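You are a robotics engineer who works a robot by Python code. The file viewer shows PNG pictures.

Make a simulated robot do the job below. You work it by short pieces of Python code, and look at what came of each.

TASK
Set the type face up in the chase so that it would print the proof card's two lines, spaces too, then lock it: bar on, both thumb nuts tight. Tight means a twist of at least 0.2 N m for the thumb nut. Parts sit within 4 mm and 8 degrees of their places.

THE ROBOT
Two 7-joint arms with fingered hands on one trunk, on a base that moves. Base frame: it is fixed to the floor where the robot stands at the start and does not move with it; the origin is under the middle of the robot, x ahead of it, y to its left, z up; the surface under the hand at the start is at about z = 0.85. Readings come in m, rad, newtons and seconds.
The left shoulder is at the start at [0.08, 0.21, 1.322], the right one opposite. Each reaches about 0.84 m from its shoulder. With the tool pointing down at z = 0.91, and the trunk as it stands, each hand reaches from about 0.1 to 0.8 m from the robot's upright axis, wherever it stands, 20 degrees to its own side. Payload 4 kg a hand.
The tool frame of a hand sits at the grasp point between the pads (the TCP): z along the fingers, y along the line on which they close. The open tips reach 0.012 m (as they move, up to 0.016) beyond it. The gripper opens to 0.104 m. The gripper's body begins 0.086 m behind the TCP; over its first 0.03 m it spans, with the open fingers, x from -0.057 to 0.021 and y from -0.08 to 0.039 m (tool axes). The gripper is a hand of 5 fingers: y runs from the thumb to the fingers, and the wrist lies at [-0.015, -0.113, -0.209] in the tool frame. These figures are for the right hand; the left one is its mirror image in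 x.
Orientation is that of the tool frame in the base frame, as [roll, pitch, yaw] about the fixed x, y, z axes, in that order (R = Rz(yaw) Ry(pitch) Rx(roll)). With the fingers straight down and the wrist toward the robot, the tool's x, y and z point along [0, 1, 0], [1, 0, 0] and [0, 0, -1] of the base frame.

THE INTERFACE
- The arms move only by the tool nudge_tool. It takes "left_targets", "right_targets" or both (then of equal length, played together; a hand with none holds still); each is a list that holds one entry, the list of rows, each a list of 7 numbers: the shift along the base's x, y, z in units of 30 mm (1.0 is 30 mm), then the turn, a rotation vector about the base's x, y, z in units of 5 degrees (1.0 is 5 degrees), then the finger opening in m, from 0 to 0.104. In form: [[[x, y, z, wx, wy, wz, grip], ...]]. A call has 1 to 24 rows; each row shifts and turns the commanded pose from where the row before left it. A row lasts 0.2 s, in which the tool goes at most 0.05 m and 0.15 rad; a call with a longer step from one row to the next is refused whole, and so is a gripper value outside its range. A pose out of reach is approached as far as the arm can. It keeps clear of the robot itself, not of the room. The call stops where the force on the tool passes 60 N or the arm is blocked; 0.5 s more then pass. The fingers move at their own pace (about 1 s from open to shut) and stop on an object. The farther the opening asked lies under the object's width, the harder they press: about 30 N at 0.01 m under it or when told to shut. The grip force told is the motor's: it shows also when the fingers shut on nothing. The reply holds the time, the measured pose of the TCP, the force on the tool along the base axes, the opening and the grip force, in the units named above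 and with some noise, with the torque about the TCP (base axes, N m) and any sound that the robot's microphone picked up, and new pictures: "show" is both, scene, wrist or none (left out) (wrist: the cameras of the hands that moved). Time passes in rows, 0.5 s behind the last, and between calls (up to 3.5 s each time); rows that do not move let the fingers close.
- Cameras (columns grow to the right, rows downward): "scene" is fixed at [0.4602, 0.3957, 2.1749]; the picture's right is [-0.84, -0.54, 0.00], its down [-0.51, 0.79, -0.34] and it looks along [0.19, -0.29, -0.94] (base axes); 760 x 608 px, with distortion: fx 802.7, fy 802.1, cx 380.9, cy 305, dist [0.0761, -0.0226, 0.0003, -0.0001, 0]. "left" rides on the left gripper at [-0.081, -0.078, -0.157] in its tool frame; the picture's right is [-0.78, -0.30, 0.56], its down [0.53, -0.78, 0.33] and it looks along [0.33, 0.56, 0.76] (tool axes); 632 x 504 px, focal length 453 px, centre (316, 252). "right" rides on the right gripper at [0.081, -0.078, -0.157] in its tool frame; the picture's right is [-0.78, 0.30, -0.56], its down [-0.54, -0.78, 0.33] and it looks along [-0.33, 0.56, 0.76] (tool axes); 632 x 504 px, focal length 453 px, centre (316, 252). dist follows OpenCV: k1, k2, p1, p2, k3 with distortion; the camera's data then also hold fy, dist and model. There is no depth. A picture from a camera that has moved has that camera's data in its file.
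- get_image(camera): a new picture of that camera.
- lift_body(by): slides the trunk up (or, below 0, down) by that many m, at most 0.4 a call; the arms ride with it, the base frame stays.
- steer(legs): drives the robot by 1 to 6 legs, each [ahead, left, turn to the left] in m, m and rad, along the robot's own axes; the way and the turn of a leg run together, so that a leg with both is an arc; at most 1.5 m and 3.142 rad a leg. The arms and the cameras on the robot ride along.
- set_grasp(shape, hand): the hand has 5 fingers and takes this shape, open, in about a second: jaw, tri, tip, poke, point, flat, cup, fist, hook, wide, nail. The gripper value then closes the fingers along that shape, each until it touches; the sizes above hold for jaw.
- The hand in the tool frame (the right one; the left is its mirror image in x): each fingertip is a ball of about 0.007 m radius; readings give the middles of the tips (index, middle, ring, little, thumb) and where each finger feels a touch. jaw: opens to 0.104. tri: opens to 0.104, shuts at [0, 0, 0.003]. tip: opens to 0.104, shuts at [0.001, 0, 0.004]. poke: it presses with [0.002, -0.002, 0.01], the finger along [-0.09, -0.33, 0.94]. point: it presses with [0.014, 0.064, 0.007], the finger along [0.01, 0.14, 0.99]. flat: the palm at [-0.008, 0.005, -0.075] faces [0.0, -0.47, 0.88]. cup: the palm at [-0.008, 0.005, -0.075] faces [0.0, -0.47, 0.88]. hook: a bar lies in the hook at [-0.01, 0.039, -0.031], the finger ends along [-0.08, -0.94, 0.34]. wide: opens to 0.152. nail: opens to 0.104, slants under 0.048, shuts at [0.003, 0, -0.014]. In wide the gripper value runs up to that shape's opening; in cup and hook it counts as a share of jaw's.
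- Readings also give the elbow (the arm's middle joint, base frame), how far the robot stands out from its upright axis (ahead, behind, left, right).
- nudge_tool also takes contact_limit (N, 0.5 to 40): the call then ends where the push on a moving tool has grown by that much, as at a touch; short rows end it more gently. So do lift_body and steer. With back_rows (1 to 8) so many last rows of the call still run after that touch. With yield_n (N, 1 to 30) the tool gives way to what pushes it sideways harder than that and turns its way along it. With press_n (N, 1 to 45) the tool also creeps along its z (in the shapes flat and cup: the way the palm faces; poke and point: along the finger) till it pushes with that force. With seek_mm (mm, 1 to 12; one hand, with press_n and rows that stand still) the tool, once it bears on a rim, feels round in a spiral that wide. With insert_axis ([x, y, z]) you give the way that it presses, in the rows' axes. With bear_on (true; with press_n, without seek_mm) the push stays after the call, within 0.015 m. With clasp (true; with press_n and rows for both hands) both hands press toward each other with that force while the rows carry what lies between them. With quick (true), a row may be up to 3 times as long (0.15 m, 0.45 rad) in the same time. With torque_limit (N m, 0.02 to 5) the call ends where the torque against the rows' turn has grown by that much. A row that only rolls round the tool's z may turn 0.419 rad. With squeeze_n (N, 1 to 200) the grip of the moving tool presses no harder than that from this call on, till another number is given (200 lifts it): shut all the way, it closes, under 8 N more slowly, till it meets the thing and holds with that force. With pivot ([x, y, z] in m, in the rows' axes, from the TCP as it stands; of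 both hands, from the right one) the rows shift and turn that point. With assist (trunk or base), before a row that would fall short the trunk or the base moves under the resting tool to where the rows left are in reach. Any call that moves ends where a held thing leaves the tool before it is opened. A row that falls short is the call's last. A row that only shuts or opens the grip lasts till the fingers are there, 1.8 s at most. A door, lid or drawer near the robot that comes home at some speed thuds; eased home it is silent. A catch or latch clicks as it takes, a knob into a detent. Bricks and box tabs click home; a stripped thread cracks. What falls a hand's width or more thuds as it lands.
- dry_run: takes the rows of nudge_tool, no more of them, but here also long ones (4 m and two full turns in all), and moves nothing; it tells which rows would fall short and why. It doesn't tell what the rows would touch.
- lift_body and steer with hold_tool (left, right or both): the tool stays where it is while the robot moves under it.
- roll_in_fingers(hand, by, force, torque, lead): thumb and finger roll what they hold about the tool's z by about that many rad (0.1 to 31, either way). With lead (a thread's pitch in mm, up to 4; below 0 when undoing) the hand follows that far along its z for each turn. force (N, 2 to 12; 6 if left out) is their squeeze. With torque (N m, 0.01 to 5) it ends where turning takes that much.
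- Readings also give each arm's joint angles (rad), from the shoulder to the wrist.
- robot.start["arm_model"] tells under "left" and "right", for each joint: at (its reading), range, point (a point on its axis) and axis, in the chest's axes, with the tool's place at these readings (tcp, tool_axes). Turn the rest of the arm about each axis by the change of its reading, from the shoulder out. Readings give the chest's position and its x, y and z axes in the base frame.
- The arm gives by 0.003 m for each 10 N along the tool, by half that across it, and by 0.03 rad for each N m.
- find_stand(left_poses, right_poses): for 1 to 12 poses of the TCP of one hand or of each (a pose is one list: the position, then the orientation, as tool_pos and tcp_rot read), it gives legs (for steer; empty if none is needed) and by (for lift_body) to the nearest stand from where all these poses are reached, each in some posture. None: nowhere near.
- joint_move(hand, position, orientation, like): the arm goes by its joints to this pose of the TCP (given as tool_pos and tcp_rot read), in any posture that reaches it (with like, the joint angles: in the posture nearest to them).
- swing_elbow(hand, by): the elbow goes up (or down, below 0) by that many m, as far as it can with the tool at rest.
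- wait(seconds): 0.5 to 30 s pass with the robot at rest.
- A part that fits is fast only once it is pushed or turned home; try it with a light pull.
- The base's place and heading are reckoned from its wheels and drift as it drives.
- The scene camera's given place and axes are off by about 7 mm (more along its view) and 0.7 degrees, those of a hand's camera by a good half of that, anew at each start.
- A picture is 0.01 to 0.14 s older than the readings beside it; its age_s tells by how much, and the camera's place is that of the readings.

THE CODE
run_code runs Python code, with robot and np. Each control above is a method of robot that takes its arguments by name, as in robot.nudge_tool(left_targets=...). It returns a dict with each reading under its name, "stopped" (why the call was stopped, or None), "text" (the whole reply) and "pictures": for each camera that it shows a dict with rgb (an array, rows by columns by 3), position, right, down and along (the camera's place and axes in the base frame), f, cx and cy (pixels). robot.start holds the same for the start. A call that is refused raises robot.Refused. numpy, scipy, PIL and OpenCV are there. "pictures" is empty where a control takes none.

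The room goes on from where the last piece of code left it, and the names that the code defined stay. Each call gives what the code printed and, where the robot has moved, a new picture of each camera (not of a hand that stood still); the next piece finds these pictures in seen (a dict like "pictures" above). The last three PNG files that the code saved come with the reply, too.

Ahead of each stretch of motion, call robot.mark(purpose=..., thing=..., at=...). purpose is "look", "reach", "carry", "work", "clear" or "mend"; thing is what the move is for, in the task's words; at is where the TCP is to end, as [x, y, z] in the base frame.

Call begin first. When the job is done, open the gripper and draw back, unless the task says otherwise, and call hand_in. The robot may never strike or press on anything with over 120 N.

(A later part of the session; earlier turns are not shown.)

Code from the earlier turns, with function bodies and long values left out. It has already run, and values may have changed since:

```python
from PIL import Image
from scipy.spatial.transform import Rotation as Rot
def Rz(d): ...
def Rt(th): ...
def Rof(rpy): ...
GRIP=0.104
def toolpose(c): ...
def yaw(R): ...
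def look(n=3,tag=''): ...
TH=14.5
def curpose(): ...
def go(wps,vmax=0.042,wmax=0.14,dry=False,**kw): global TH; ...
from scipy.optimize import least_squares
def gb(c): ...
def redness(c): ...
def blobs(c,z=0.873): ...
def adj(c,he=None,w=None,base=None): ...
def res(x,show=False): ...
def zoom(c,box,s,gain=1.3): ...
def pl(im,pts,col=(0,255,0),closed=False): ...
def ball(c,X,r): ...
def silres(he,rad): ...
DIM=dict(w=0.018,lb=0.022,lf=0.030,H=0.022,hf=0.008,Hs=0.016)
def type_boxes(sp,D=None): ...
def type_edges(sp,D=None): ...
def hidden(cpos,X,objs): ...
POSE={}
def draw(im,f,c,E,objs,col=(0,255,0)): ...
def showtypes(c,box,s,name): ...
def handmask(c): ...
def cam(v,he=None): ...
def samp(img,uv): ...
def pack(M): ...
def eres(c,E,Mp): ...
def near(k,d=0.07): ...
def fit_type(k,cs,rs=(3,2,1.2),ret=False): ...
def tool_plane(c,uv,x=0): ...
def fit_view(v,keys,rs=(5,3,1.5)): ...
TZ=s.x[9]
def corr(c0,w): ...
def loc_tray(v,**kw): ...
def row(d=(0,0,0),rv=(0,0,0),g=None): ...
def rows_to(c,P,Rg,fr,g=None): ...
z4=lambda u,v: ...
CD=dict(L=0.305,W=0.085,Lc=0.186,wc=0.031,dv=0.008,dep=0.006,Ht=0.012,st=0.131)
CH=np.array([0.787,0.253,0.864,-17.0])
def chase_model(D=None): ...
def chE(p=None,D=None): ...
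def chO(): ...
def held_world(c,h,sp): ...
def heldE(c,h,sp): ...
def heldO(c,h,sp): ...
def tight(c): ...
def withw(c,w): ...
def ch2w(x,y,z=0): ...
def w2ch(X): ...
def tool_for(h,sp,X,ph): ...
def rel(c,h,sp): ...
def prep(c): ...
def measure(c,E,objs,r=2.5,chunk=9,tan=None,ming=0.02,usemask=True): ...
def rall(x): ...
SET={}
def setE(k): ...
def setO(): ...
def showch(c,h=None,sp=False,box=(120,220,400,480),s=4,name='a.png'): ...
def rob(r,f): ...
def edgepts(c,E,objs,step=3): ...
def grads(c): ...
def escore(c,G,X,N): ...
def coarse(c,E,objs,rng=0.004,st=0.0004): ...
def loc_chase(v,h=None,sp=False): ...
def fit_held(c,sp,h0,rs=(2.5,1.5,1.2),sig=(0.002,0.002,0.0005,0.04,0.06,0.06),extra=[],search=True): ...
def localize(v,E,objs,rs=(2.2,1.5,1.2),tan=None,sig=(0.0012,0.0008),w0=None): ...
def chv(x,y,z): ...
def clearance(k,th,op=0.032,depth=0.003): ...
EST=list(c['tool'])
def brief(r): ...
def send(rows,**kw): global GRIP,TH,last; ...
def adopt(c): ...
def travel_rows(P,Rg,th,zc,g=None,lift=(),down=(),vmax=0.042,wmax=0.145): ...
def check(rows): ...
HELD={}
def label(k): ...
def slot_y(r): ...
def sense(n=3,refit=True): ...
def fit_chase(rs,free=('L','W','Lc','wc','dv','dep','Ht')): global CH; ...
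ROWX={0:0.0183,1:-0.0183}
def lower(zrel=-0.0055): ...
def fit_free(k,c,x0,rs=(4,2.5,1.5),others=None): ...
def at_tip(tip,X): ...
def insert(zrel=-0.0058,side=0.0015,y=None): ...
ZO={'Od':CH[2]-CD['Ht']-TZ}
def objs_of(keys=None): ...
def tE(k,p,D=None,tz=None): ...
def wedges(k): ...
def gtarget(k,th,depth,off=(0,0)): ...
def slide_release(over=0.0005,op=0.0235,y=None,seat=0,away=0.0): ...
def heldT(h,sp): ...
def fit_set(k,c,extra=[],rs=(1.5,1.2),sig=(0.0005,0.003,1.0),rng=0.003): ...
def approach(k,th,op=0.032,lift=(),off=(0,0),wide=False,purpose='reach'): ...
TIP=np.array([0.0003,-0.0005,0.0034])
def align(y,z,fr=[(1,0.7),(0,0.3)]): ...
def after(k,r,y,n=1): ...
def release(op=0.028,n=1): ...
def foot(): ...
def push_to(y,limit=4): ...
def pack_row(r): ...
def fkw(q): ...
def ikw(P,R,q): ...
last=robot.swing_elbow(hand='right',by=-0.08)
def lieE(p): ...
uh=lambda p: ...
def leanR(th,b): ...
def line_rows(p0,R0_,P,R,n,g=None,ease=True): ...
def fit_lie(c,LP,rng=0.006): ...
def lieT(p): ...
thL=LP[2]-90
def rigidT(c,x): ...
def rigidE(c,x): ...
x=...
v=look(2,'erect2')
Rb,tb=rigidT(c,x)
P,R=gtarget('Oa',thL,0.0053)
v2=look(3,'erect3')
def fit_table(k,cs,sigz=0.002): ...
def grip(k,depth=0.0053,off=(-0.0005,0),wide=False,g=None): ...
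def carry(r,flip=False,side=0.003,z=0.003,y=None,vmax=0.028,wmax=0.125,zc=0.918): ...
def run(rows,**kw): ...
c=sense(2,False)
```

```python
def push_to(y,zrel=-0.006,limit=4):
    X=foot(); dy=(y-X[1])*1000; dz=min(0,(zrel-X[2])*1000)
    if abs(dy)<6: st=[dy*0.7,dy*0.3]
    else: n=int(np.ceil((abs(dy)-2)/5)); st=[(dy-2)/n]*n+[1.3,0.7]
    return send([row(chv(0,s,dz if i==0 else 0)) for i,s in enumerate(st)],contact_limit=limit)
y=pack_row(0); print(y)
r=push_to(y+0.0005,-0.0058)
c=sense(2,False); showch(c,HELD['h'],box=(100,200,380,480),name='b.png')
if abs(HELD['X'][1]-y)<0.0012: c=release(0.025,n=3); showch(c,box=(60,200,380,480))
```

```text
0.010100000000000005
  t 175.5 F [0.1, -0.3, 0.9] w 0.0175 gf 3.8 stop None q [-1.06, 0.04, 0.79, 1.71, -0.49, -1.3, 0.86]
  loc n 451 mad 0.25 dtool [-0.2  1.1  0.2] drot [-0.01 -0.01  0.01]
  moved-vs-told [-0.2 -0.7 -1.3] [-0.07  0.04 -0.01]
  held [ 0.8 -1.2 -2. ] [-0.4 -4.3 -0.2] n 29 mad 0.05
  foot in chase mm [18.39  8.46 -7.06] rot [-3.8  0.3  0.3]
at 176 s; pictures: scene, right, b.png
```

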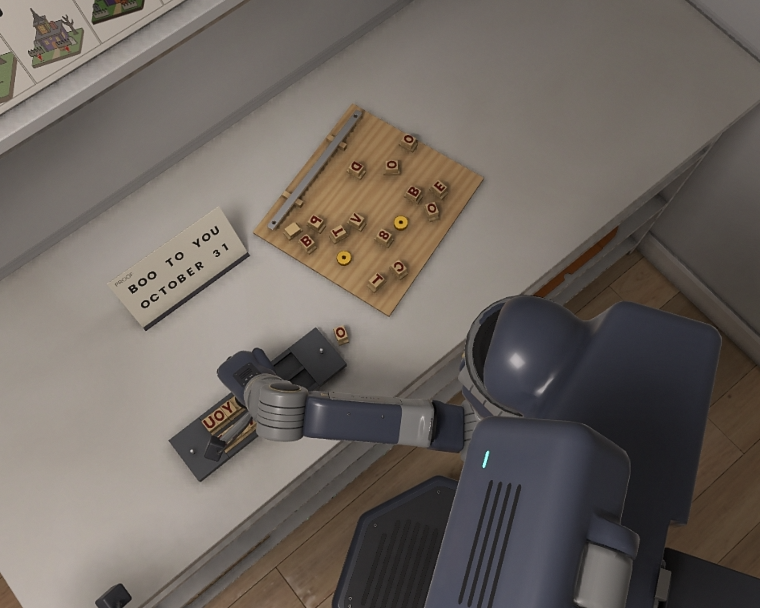

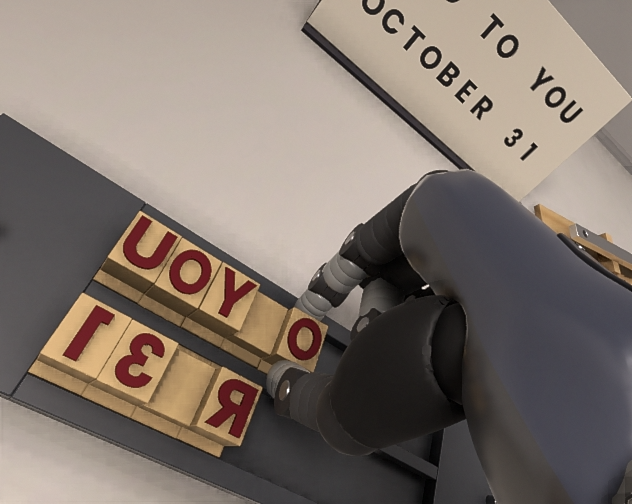

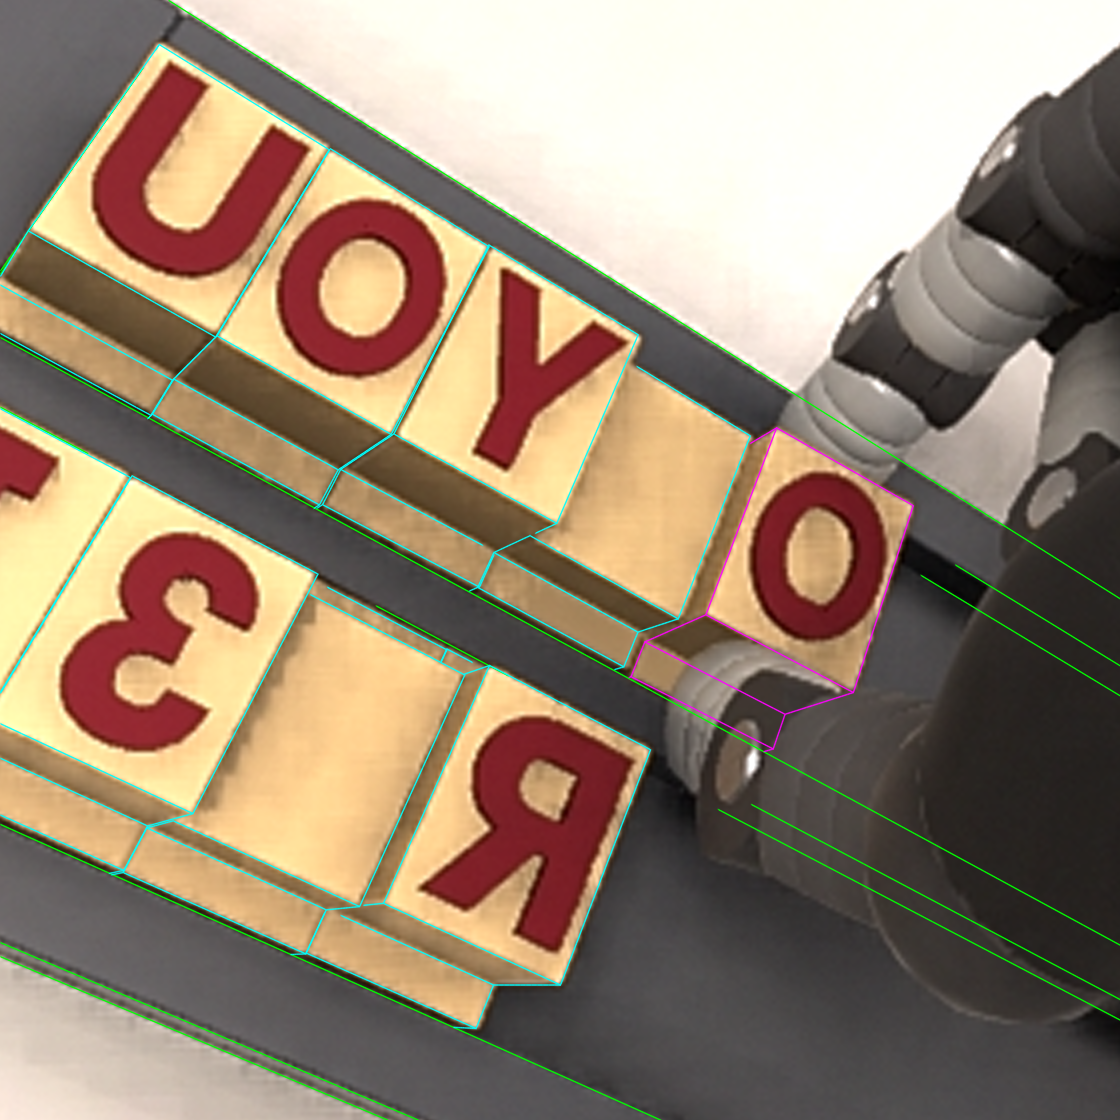

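```python
c=release(0.025,n=2); showch(c,box=(60,200,380,480))
def clearance(k,th,op=0.032,depth=0.0053,off=(0,0)):
    R=Rt(th); top_=TZ+ZO.get(k,0)+(DIM['Hs'] if k.startswith('sp') else DIM['H']); C=np.r_[POSE[k][:2],top_-depth]+R@np.r_[off,0]; out=[]
    for nm,sg,sl,r0,dz in(('idx',1,38,0.0073,0.0007),('thb',-1,24,0.008,-0.0007)):
        t=np.linspace(0,0.03,13)[:,None]; X=C+(np.array([0,sg*(op/2+0.0072),dz])+t*np.array([0,sg*np.sin(np.radians(sl)),-np.cos(np.radians(sl))]))@R.T; rad=r0+t[:,0]*0.06
        best=(9,'')
        for j in POSE:
            if j==k: continue
            Xl=(X-np.r_[POSE[j][:2],TZ+ZO.get(j,0)])@Rz(POSE[j][2])
            for lo,hi in type_boxes(j.startswith('sp')):
                d=(np.linalg.norm(np.maximum(np.maximum(lo-Xl,Xl-hi),0),axis=1)-rad).min()
                if d<best[0]: best=(d,j)
        out.append((nm,round(float(best[0])*1000,1),best[1]))
    return out
for k,th in(('T1',66),('T2',-102),('T2',78),('E',-11),('B1',-15),('B2',1),('Of',-38),('C',-18)):
    th=th+((POSE[k][2]-th+90)%180-90)
    print(k,round(th),[clearance(k,th,op,off=off) for op,off in((0.030,(0,0)),(0.027,(0,0)),(0.027,(0.002,0)),(0.027,(-0.002,0)))])
```

```text
t 177.0 F [0.2, 0.6, 0.3] w 0.0252 gf 0.1 stop None q [-1.05, 0.08, 0.79, 1.78, -0.5, -1.38, 0.79]
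  loc n 484 mad 0.25 dtool [-0.2  0.8 -1. ] drot [-0.01  0.   -0.  ]
  moved-vs-told [0.4 0.7 0.4] [-0.05 -0.05  0.02]
  set Oa [18.37  8.76 -0.02] n 28 mad 0.08 score 0.37
  set sp3 [18.75 27.83  0.43] n 33 mad 0.13 score 0.37
T1 66 [[('idx', 7.3, 'B1'), ('thb', -2.1, 'V')], [('idx', 8.4, 'B1'), ('thb', -0.8, 'V')], [('idx', 9.1, 'B1'), ('thb', -0.0, 'V')], [('idx', 7.9, 'B1'), ('thb', -1.6, 'V')]]
T2 -102 [[('idx', -0.5, 'C'), ('thb', 50.3, 'C')], [('idx', 0.5, 'C'), ('thb', 48.8, 'C')], [('idx', 0.7, 'C'), ('thb', 49.0, 'C')], [('idx', 0.3, 'C'), ('thb', 48.6, 'C')]]
T2 78 [[('idx', 51.0, 'C'), ('thb', 2.5, 'C')], [('idx', 49.5, 'C'), ('thb', 3.8, 'C')], [('idx', 49.3, 'C'), ('thb', 3.7, 'C')], [('idx', 49.7, 'C'), ('thb', 4.0, 'C')]]
E -11 [[('idx', 21.3, 'B2'), ('thb', 21.7, 'Of')], [('idx', 21.1, 'B2'), ('thb', 21.3, 'Of')], [('idx', 19.1, 'B2'), ('thb', 19.4, 'Of')], [('idx', 23.1, 'B2'), ('thb', 23.3, 'Of')]]
B1 -15 [[('idx', -2.7, 'sp1'), ('thb', 31.2, 'T1')], [('idx', -1.7, 'sp1'), ('thb', 31.4, 'T1')], [('idx', -1.5, 'sp1'), ('thb', 33.3, 'T1')], [('idx', -1.8, 'sp1'), ('thb', 29.5, 'T1')]]
B2 1 [[('idx', 20.4, 'Ob'), ('thb', 3.1, 'Of')], [('idx', 21.1, 'Ob'), ('thb', 4.2, 'Of')], [('idx', 22.6, 'Ob'), ('thb', 3.0, 'Of')], [('idx', 19.6, 'Ob'), ('thb', 5.4, 'Of')]]
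Of -39 [[('idx', 3.0, 'B2'), ('thb', 42.3, 'E')], [('idx', 4.0, 'B2'), ('thb', 41.1, 'E')], [('idx', 2.9, 'B2'), ('thb', 40.9, 'B2')], [('idx', 5.0, 'B2'), ('thb', 40.0, 'E')]]
C -18 [[('idx', 13.5, '8'), ('thb', 29.4, 'T2')], [('idx', 14.4, '8'), ('thb', 28.6, 'T2')], [('idx', 15.6, '8'), ('thb', 27.0, 'T2')], [('idx', 13.3, '8'), ('thb', 30.2, 'T2')]]
at 177 s; pictures: scene, right, a.png
```

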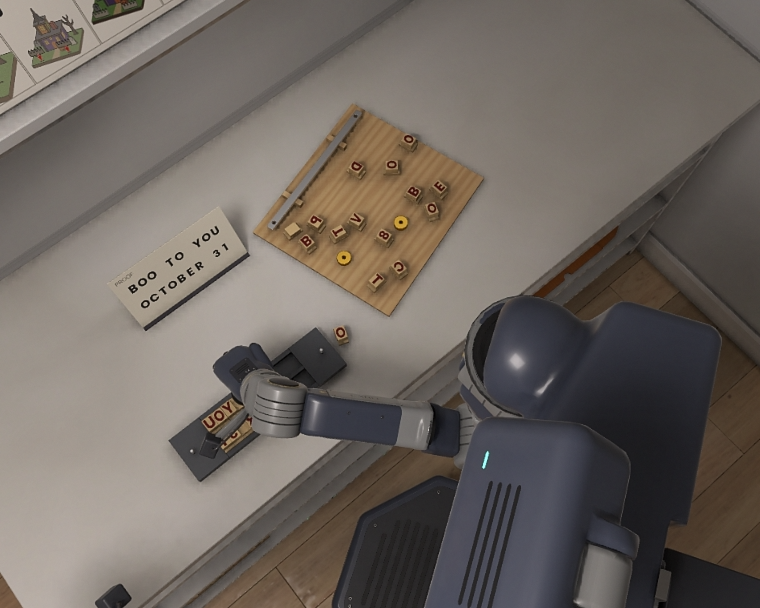

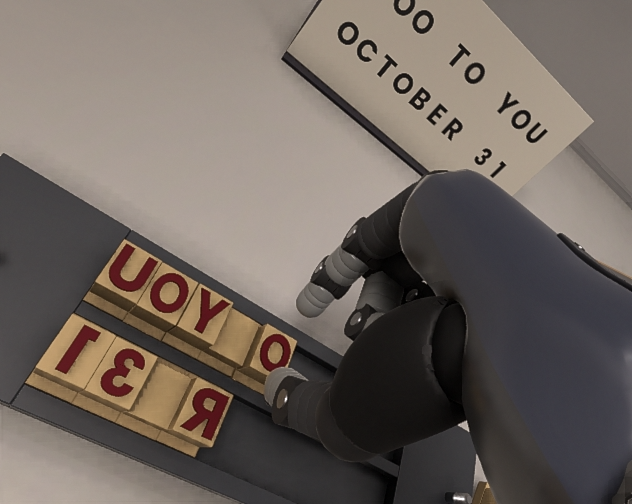

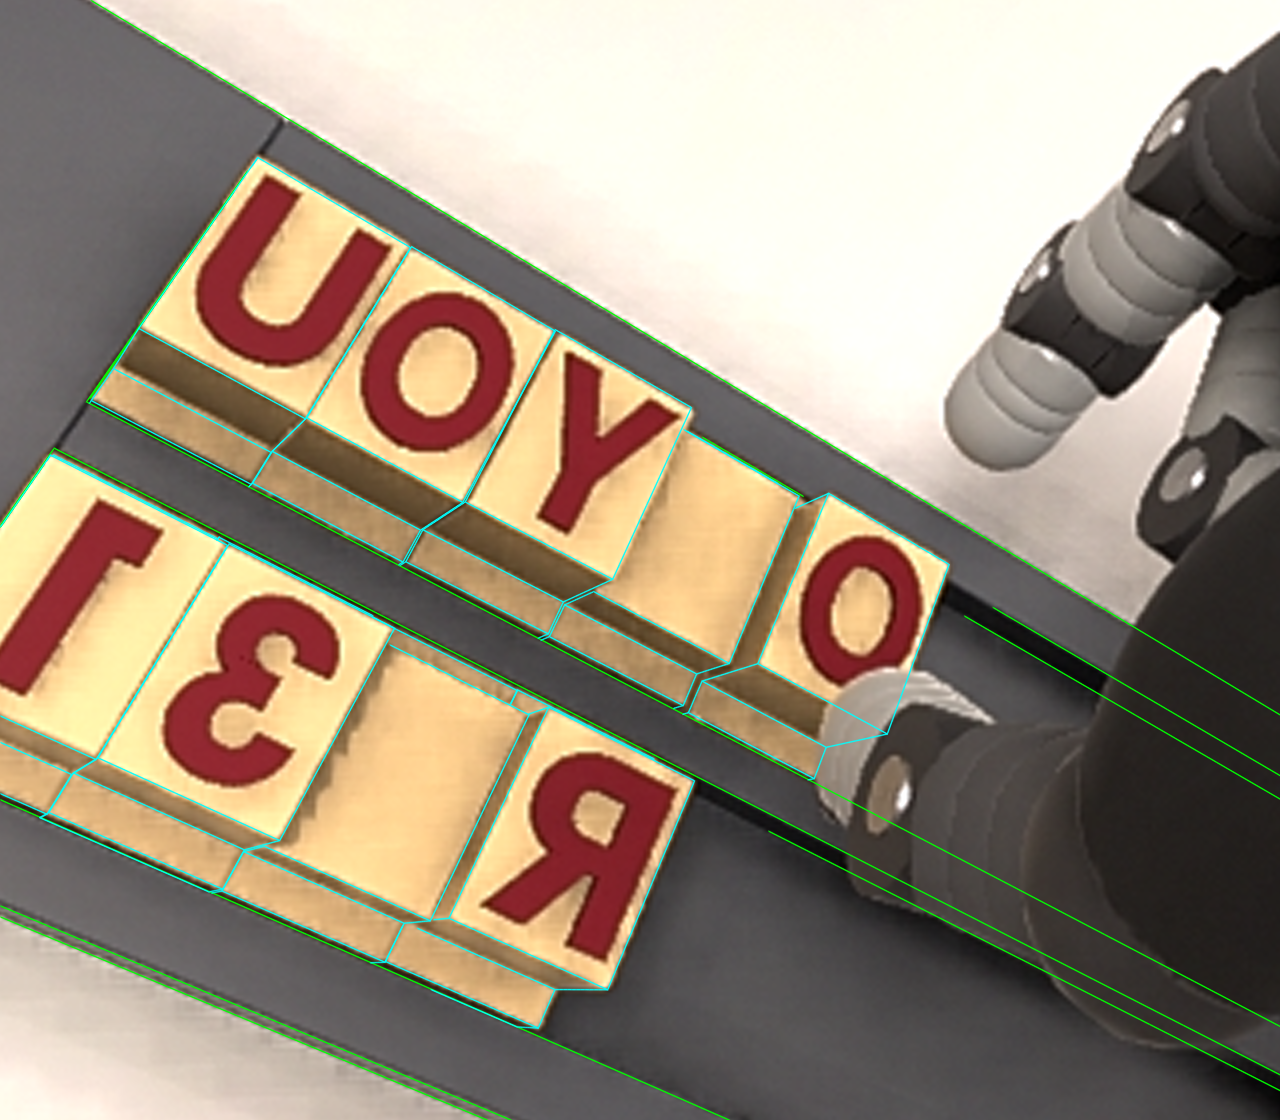

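```python
def grip(k,depth=0.0053,off=(-0.0005,0),wide=False,g=None,pre=None):
    g=g or (0.0130 if wide else 0.0170)
    ph=POSE[k][2]+(90 if wide else 0); th=TH+((ph-TH+90)%180-90); P,R=gtarget(k,th,depth,off)
    send(rows_to({'tool':EST},P,R,[(0.9,0.3),(0.1,0.42),(0,0.28)])+[row(),row(g=g)],squeeze_n=5)
    t=np.array(last['right_fingertips']); print('  tips',t[0],t[4],last.get('right_touch'))
    HELD.update(k=k,sp=k.startswith('sp'),h=np.array([TIP[0]-off[0],(t[0,1]+t[4,1])/2+0.0003,TIP[2]-depth,0,0,0]),from_=POSE.pop(k),wide=wide)
    v=look(2,'grip'+k); c=cam(v); HELD['h']=fit_held(c,HELD['sp'],HELD['h'],sig=(0.002,0.002,0.0007,0.04,0.06,0.06)); HELD['v0']=v
    tc=last.get('right_touch'); assert tc and tc[0] and tc[4] and last['right_gripper_force']>1.5,'grip weak'
off=(0.002,0.0012)
c,d=approach('T1',66,op=0.028,off=off); print(last['right_fingertips'],last['right_elbow'])
showtypes(c,(160,200,440,480),3,'b.png')
```

```text
t 180.7 F [-0.1, 0.5, 0.1] w 0.0265 gf 0.0 stop None q [0.57, 0.76, 0.82, 0.98, 0.04, -1.87, -2.03]
  loc n 219 mad 0.26 dtool [ 0.6  1.2 -0.3] drot [ 0.   -0.   -0.02]
  moved-vs-told [ 0.2  1.2 -0.5] [ 0.24  0.13 -0.1 ]
  refit T1 (30, np.float64(0.24135566689068463)) [-0.07  0.04 -0.51]
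[[-0.0001, 0.0206, 0.0041], [-0.0091, -0.0038, -0.0469], [-0.0241, -0.0071, -0.0558], [-0.0358, -0.0076, -0.0622], [-0.0004, -0.0216, 0.0032]] [0.6456, 0.07, 1.0974]
at 181 s; pictures: scene, right, b.png
```

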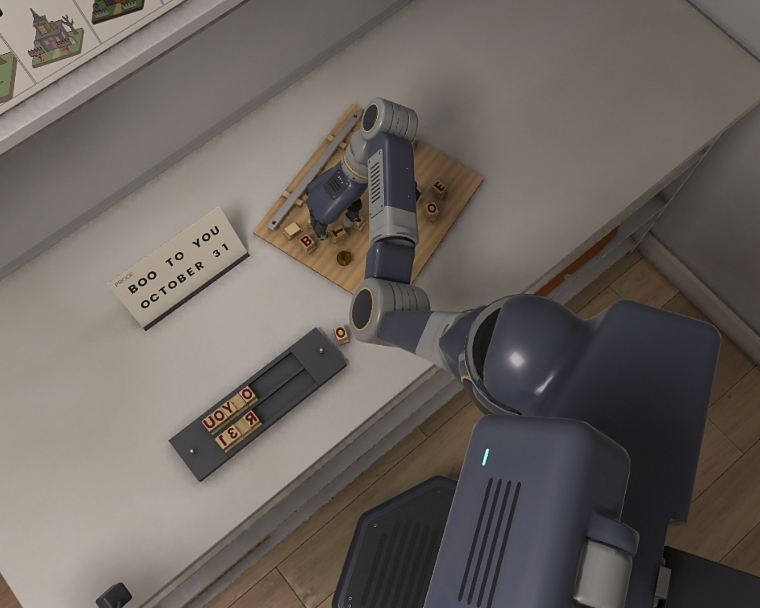

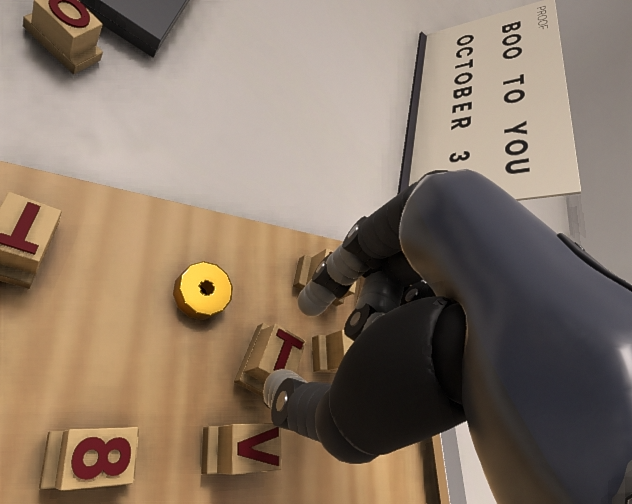

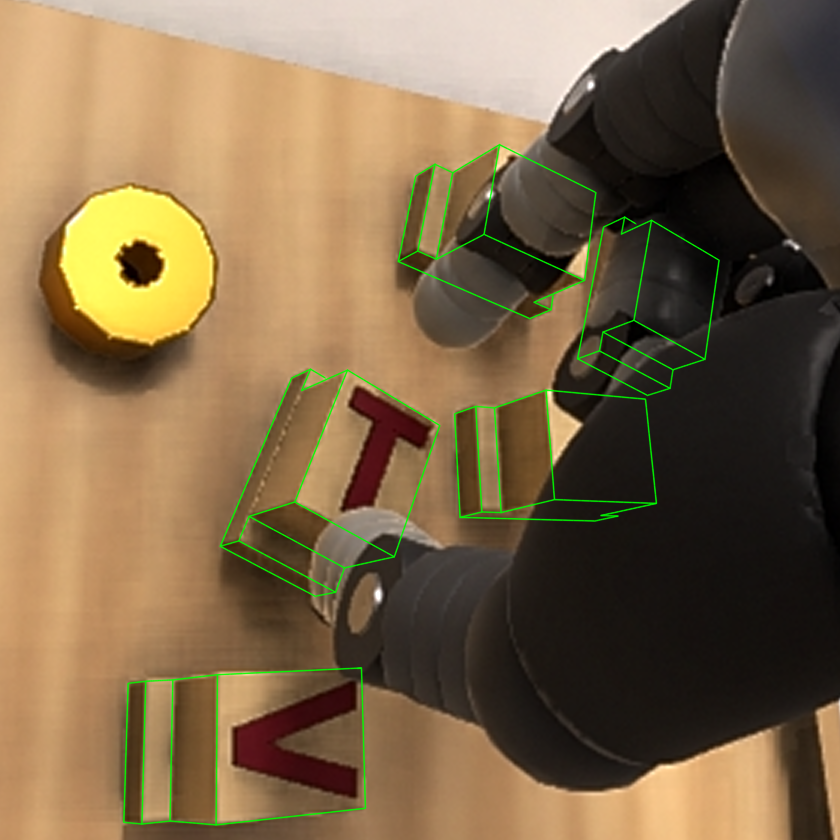

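```python
grip('T1',off=off)
c=carry(0,side=0.0035); showch(c,HELD['h'],name='b.png')
ok=insert(-0.005,side=0.0015)
c=sense(2,False)
assert ok and HELD['X'][2]<-0.0035
y=pack_row(0); r=push_to(y+0.0008,-0.0055)
c=sense(2,False); showch(c,HELD['h'],box=(100,200,380,480))
```

```text
t 182.7 F [-0.2, -0.2, 0.2] w 0.0177 gf 4.1 stop None q [0.59, 0.74, 0.82, 0.93, 0.05, -1.82, -2.06]
  > right_mean force: [-0.26, 0.19, 0.06]
  tips [0.0013 0.0155 0.004 ] [-0.0001 -0.0183  0.0023] [[0.0009, 0.0097, 0.0039], None, None, None, [0.0003, -0.0121, 0.0029]]
  held [-2.1 -1.2 -2. ] [-0.2 -0.  -0. ] n 38 mad 0.06
  t 187.3 F [0.5, -0.5, 0.3] w 0.0198 gf 5.3 stop None q [-1.05, -0.03, 0.78, 1.78, -0.45, -1.32, 0.84]
  tips [-0.0001, 0.0141, 0.0036] [0.0004, -0.0181, 0.002]
  loc n 491 mad 0.18 dtool [-0.6  0.4  0.4] drot [-0.01  0.01 -0.03]
  moved-vs-told [-0.5 -1.3  0. ] [0.02 0.03 0.28]
  held [-2.3 -1.  -2.1] [-0.2  1.2 -1. ] n 33 mad 0.2
  set sp3 [18.74 27.79  0.39] n 33 mad 0.1 score 0.37
  set Oa [18.41  8.75  0.13] n 41 mad 0.09 score 0.38
  set sp2 [-18.19  46.15   0.17] n 36 mad 0.21 score 0.35
  set R [-18.06  28.19   0.33] n 48 mad 0.1 score 0.37
  foot in chase mm [ 18.36 -13.9    3.14] rot [1.2 0.1 1.2]
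  t 188.4 F [-0.8, -0.4, 0.1] w 0.0198 gf 5.0 stop None q [-1.05, 0.0, 0.77, 1.74, -0.5, -1.33, 0.87]
  loc n 490 mad 0.19 dtool [ 0.   0.9 -0.3] drot [-0.    0.01 -0.03]
  moved-vs-told [-0.1 -0.5  0.5] [-0.3   0.14 -0.1 ]
  held [-2.4 -0.9 -2. ] [-0.2 -0.4 -1.4] n 22 mad 0.08
  foot in chase mm [ 18.75 -12.04  -4.53] rot [-1.9  0.   0.3]
  t 189.1 F [0.8, -2.2, 0.4] w 0.0197 gf 5.1 stop None q [-1.05, 0.01, 0.77, 1.73, -0.51, -1.33, 0.87]
  loc n 487 mad 0.2 dtool [ 0.7  0.3 -0.7] drot [-0.   -0.    0.02]
  moved-vs-told [-0.5 -1.2 -0.5] [-0.04  0.   -0.05]
  held [-2.8 -0.9 -2.2] [-0.9  0.  -1.9] n 22 mad 0.06
  foot in chase mm [18.83 -8.75 -5.87] rot [-1.5 -0.6  0.8]
at 189 s; pictures: scene, right, b.png, a.png
```

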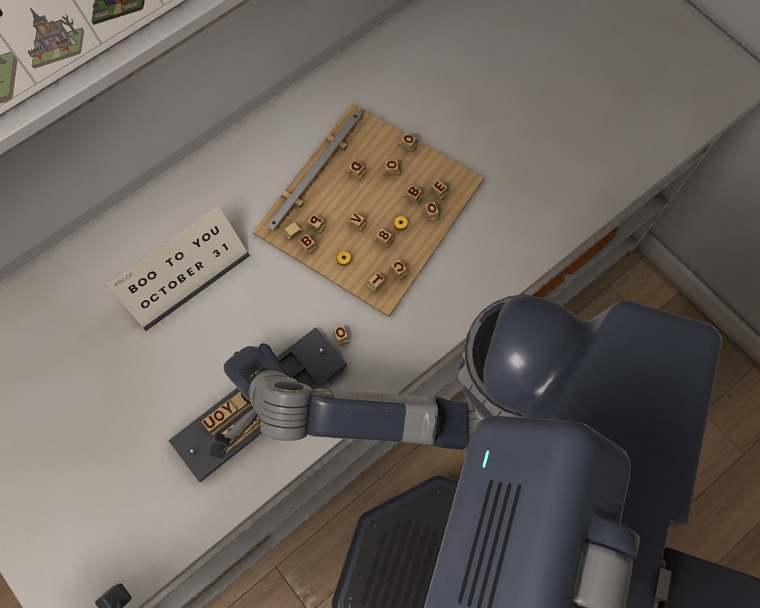

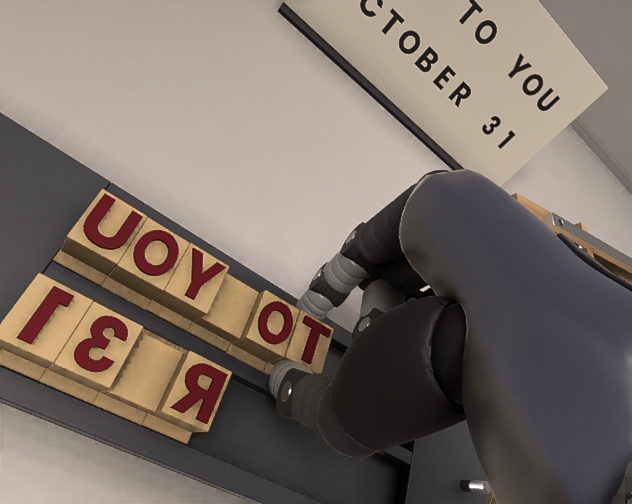

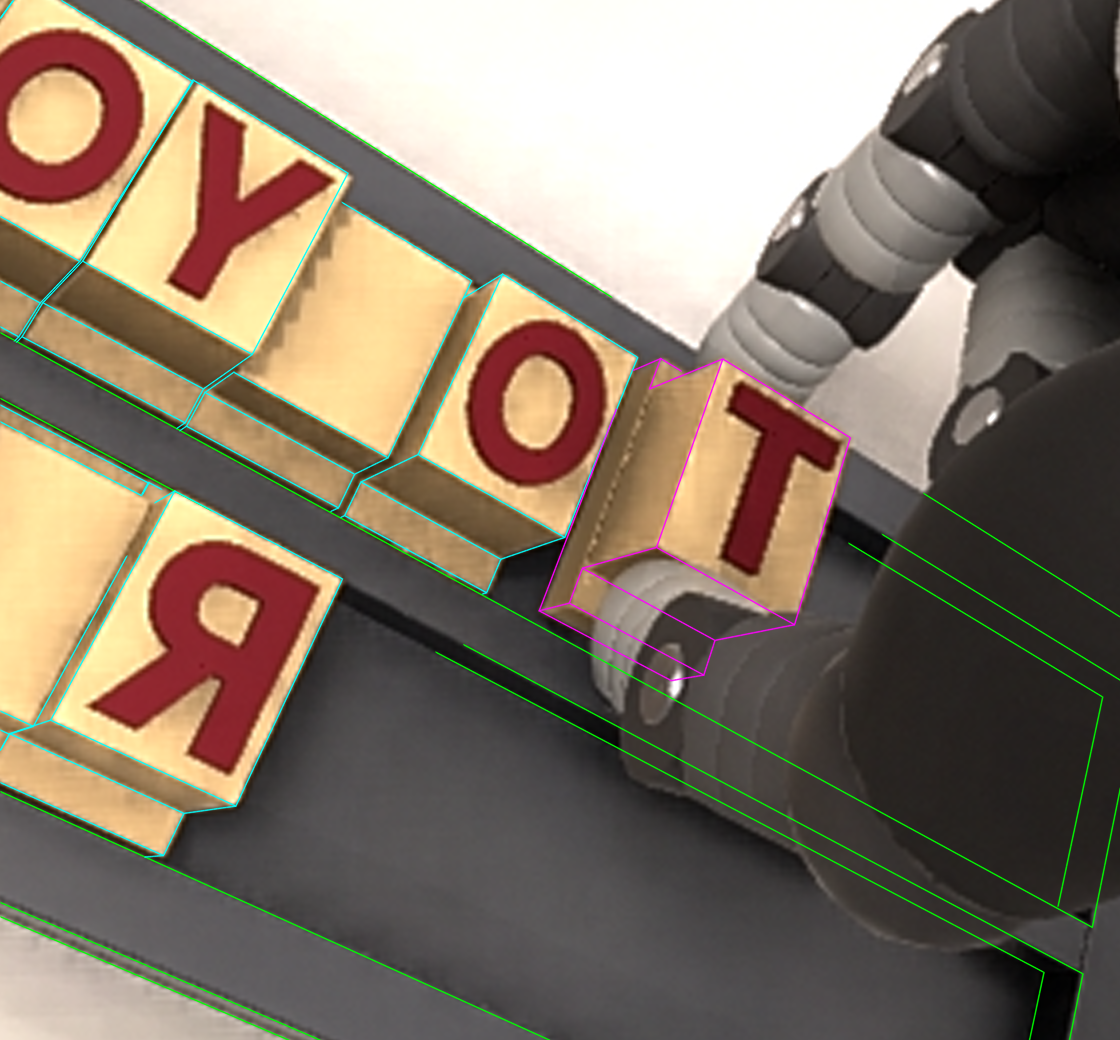

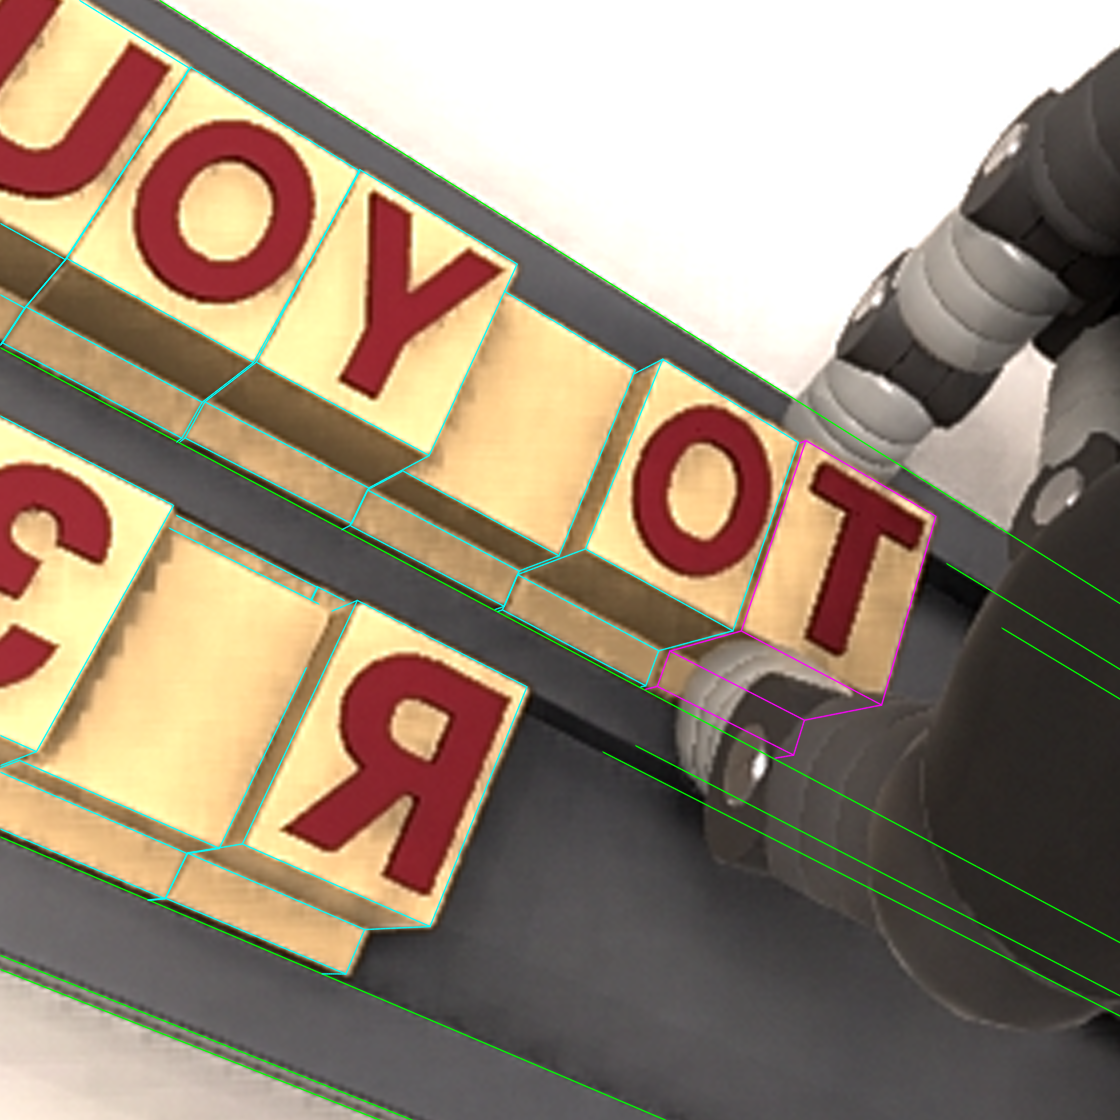

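```python
c=release(0.025,n=2); showch(c,box=(60,200,380,480),name='b.png',s=3)
c,d=approach('E',-11,op=0.032)
grip('E')
y=SET['T1'][1]-0.0195
c=carry(1,True,side=0,y=y,wmax=0.145); showch(c,HELD['h'],box=(120,220,400,504)); print(last['right_elbow'])
```

```text
t 190.6 F [-0.2, -0.9, -1.1] w 0.0255 gf 0.1 stop None q [-1.03, 0.05, 0.77, 1.8, -0.52, -1.4, 0.8]
  loc n 508 mad 0.21 dtool [0.8 0.6 0.2] drot [-0.02  0.01  0.05]
  moved-vs-told [-0.1  1.2  0.2] [ 0.12 -0.08  0.08]
  set T1 [18.47 -8.2   0.38] n 25 mad 0.07 score 0.34
  set Oa [18.46  9.86  0.23] n 39 mad 0.15 score 0.34
  t 194.6 F [-0.6, 0.3, -0.4] w 0.0304 gf 0.0 stop None q [-1.0, -0.89, 1.62, 1.31, 1.2, -0.86, -0.5]
  loc n 234 mad 0.19 dtool [0.3 1.  0.6] drot [0.   0.01 0.  ]
  moved-vs-told [-0.4 -0.4  0.6] [0.5  0.01 0.1 ]
  refit E (33, np.float64(0.2394166890480156)) [-0.14  0.    0.26]
  t 196.7 F [0.3, -0.8, 0.0] w 0.0203 gf 5.4 stop None q [-1.01, -0.86, 1.61, 1.26, 1.19, -0.81, -0.53]
  > right_mean force: [0.14, -0.07, -0.12]
  tips [0.0013 0.0155 0.0046] [-0.0001 -0.0186  0.0027] [[0.0014, 0.0108, 0.0044], None, None, None, [0.0002, -0.0122, 0.0021]]
  held [ 1.  -0.9 -2.5] [-0.8 -0.  -0.8] n 44 mad 0.1
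right hand would fall short: row 20, 21, 22, 23, 24 (row 20: joint 1 at its end (1 is at the shoulder); short by 0.009 m and 0.052 rad; another posture of the arm reaches the last pose; with assist the robot looks for a place from which the rows are in reach)
right fingertips at the last pose, as now bent (base frame): [[0.742, 0.233, 0.884], [0.762, 0.236, 0.94], [0.77, 0.25, 0.948], [0.774, 0.26, 0.953], [0.773, 0.223, 0.885]]
Traceback (most recent call last):
  File "code68", line 6, in <module>
    c=carry(1,True,side=0,y=y,wmax=0.145); showch(c,HELD['h'],box=(120,220,400,504)); print(last['right_elbow'])
  File "code63", line 16, in carry
    rr=run(travel_rows(P,R,th,zc,None,lift=(lf*0.36,lf*0.64),down=(dn*0.65,dn*0.35),vmax=vmax,wmax=wmax))
  File "code63", line 21, in run
    check(rows)
    ~~~~~^^^^^^
  File "code28", line 41, in check
    if not t.startswith('every row is in reach'): print(t); raise RuntimeError('not in reach')
                                                            ^^^^^^^^^^^^^^^^^^^^^^^^^^^^^^^^^^
RuntimeError: not in reach
at 197 s; pictures: scene, right, b.png
```

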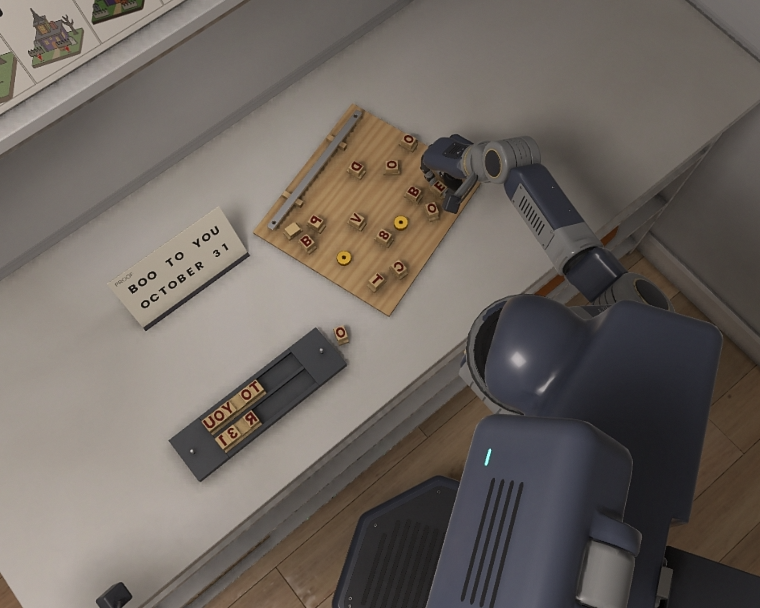

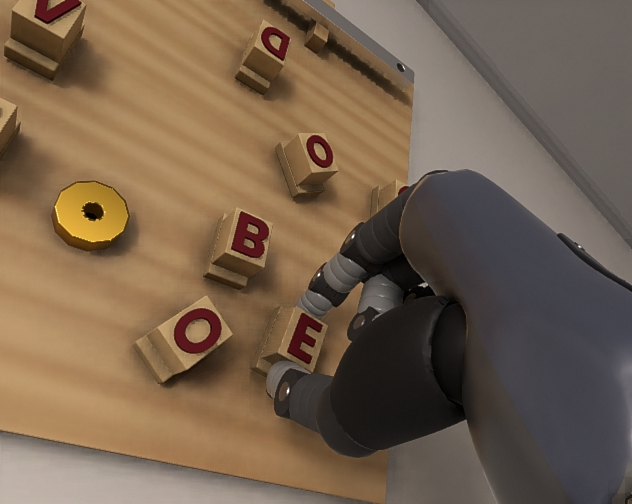

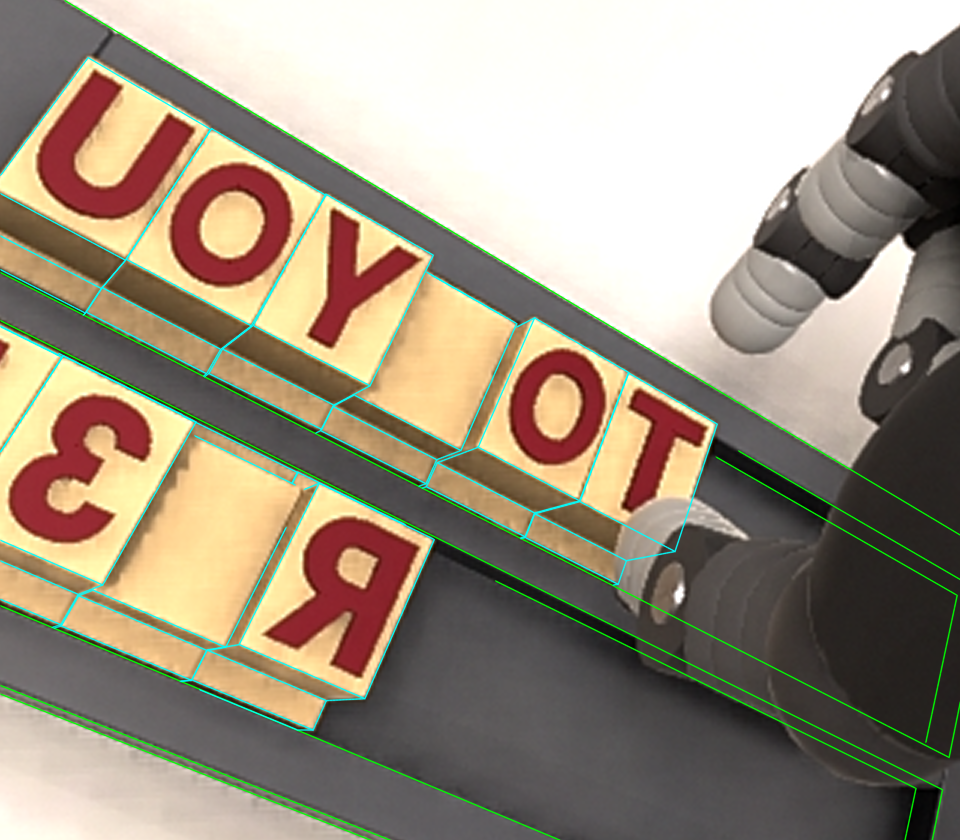

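```python
def travel2(P,Rg,th,zc,delay,g=None,lift=(),down=(),vmax=0.028,wmax=0.145,via=None):
    """translation runs first, the turn starts `delay` rows later"""
    p0,R0_=EST; g=GRIP if g is None else g
    th=th+((yaw(Rg)-th+180)%360-180); dth=th-TH; dxy=(P-p0)*[1,1,0]
    def prof(need):
        n=4
        while True:
            w=np.ones(n); w[0]=w[-1]=0.3; w[1]=w[-2]=0.75
            if w.sum()>=need: return w/w.sum()
            n+=1
    wr=prof(np.radians(abs(dth))/wmax); wt=prof(np.linalg.norm(dxy)/vmax)
    if delay>=0: wr=np.r_[np.zeros(delay),wr]
    else: wt=np.r_[np.zeros(-delay),wt]
    n=max(len(wr),len(wt)); wr=np.r_[wr,np.zeros(n-len(wr))]; wt=np.r_[wt,np.zeros(n-len(wt))]
    sr=np.r_[0,np.cumsum(wr)]; st=np.r_[0,np.cumsum(wt)]; z0=p0[2]+sum(lift); z1=P[2]+sum(down); k=np.arange(n+1); m=min(3,n/2)
    sm=lambda x:np.sin(np.clip(x,0,1)*np.pi/2)
    z=zc+(z0-zc)*(1-sm(k/m))+(z1-zc)*(1-sm((n-k)/m))
    X=st[:,None]*dxy+np.outer(z,[0,0,1])
    if via is not None: X+=np.outer(np.sin(np.pi*st),np.r_[via,0])
    tilt=Rot.from_matrix(Rg@(Rz(dth)@R0_).T).as_rotvec(); Rs=[Rot.from_rotvec(tilt*x).as_matrix()@Rz(dth*x)@R0_ for x in sr]
    return [row((0,0,a)) for a in lift]+[row(X[i+1]-X[i],Rot.from_matrix(Rs[i+1]@Rs[i].T).as_rotvec(),g) for i in range(n)]+[row((0,0,-a),g=g) for a in down]
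def dry(rows):
    R=np.array(rows,float)
    while len(R)>24:
        i=int(np.argmin([np.abs(R[j,:6]+R[j+1,:6]).sum() for j in range(len(R)-1)])); R[i,:6]+=R[i+1,:6]; R=np.delete(R,i+1,0)
    return robot.dry_run(right_targets=[R.tolist()])['text'].split('\n')[0]
def check(rows):
    t=dry(rows)
    if not t.startswith('every row is in reach'): print(t); raise RuntimeError('not in reach')
P,R=tool_for(HELD['h'],False,ch2w(ROWX[1],y,0.003),CH[3]+180)
for delay in(0,4,8,12,18):
    for via in(None,(0.05,0.0)):
        rows=travel2(P,R,162,0.918,delay,lift=(0.01,0.018),down=(0.014,0.007),via=via); print(delay,via,len(rows),dry(rows)[:130])
```

```text
0 None 27 right hand would fall short: row 18, 19, 20, 21, 22, 23, 24 (row 18: joint 1 at its end (1 is at the shoulder); short by 0.025 m a
0 (0.05, 0.0) 27 right hand would fall short: row 17, 18, 19, 20, 21, 22, 23, 24 (row 17: joint 1 at its end (1 is at the shoulder); short by 0.016
4 None 31 right hand would fall short: row 17, 18, 19, 20, 21, 22, 23, 24 (row 17: joint 1 at its end (1 is at the shoulder); short by 0.007
4 (0.05, 0.0) 31 right hand would fall short: row 17, 18, 19, 20, 21, 22, 23, 24 (row 17: joint 1 at its end (1 is at the shoulder); short by 0.007
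8 None 35 every row is in reach
8 (0.05, 0.0) 35 every row is in reach
12 None 39 every row is in reach
12 (0.05, 0.0) 39 every row is in reach
18 None 45 every row is in reach
18 (0.05, 0.0) 45 every row is in reach
at 197 s; pictures: scene
```

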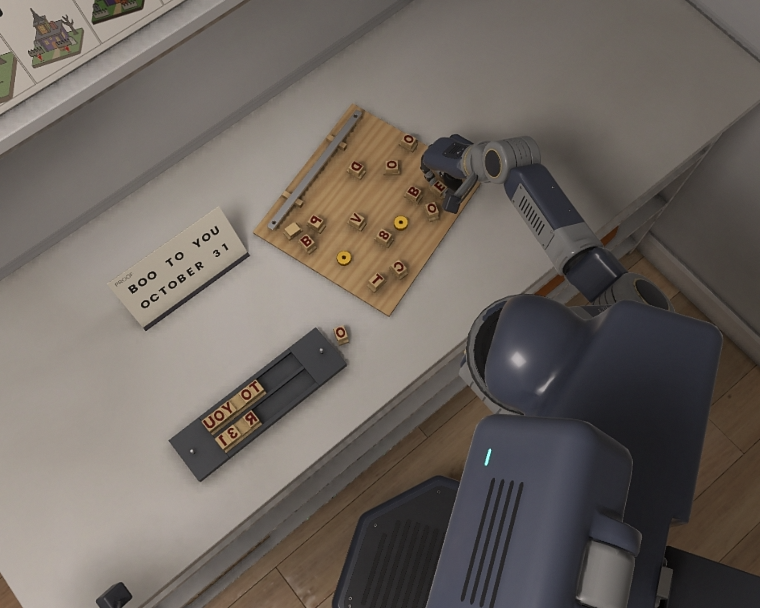

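```python
def run(rows,**kw):
    check(rows)
    if len(rows)>24:
        k=min(24,max(len(rows)-24,len(rows)//2)) if len(rows)>30 else 24
        r=send(rows[:k],**kw); rows=rows[k:]
        if r['stopped']: return r
        check(rows)
    return send(rows,**kw)
def carry(r,flip=False,side=0.003,z=0.003,y=None,vmax=0.028,wmax=0.145,zc=0.918,delays=(None,4,8,11,14)):
    k,sp,h=HELD['k'],HELD['sp'],HELD['h']; ph=CH[3]+(180 if flip else 0); HELD.update(r=r,ph=ph)
    y=slot_y(r) if y is None else y
    P,R=tool_for(h,sp,ch2w(ROWX[r],y,-CD['dep']),ph); robot.mark(purpose=HELD.pop('purpose','carry'),thing='type '+label(k),at=P.round(4).tolist())
    P,R=tool_for(h,sp,ch2w(ROWX[r],y-side,z),ph)
    dn=max(0.911-P[2],0.008); th=(yaw(R)+130)%360-130; lf=max(0.904-EST[0][2],0.02); kw=dict(lift=(lf*0.36,lf*0.64),down=(dn*0.65,dn*0.35),vmax=vmax,wmax=wmax)
    for dl in delays:
        rows=travel_rows(P,R,th,zc,None,**kw) if dl is None else travel2(P,R,th,zc,dl,**kw)
        if dry(rows).startswith('every row is in reach'): break
    print('  path',dl,len(rows)); rr=run(rows)
    assert not rr['stopped']
    t=last['right_fingertips']; print('  tips',t[0],t[4],'elbow',last['right_elbow'])
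    return sense()
c=carry(1,True,side=0,y=y,delays=(10,12)); showch(c,HELD['h'],box=(120,220,400,504))
```

```text
path 10 37
  t 201.5 F [0.2, 0.3, -1.0] w 0.0172 gf 1.0 stop None q [-1.04, -0.5, 1.02, 2.02, 0.5, -1.08, -0.14]
  t 208.9 F [-0.2, -0.4, 0.5] w 0.0173 gf 2.3 stop None q [0.73, 0.87, -1.4, 1.19, 1.4, -1.77, -2.09]
  tips [-0.0001, 0.0165, 0.0042] [-0.0001, -0.0186, 0.0027] elbow [0.6446, -0.0007, 1.1242]
  loc n 240 mad 0.19 dtool [-1.8  0.7 -0.1] drot [0.   0.02 0.05]
  moved-vs-told [-2.4  0.2 -1. ] [ 0.27  0.35 -0.45]
  held [ 0.9 -1.3 -2.1] [-0.2 -0.4 -1.4] n 44 mad 0.11
  set Oa [18.49  9.9   0.38] n 16 mad 0.09 score 0.24
  set T1 [18.76 -7.76 -0.02] n 45 mad 0.17 score 0.3
  set sp2 not seen
  set R not seen
  foot in chase mm [-20.18 -27.91   1.62] rot [ 0.5 -0.2  0.2]
at 209 s; pictures: scene, right, a.png
```

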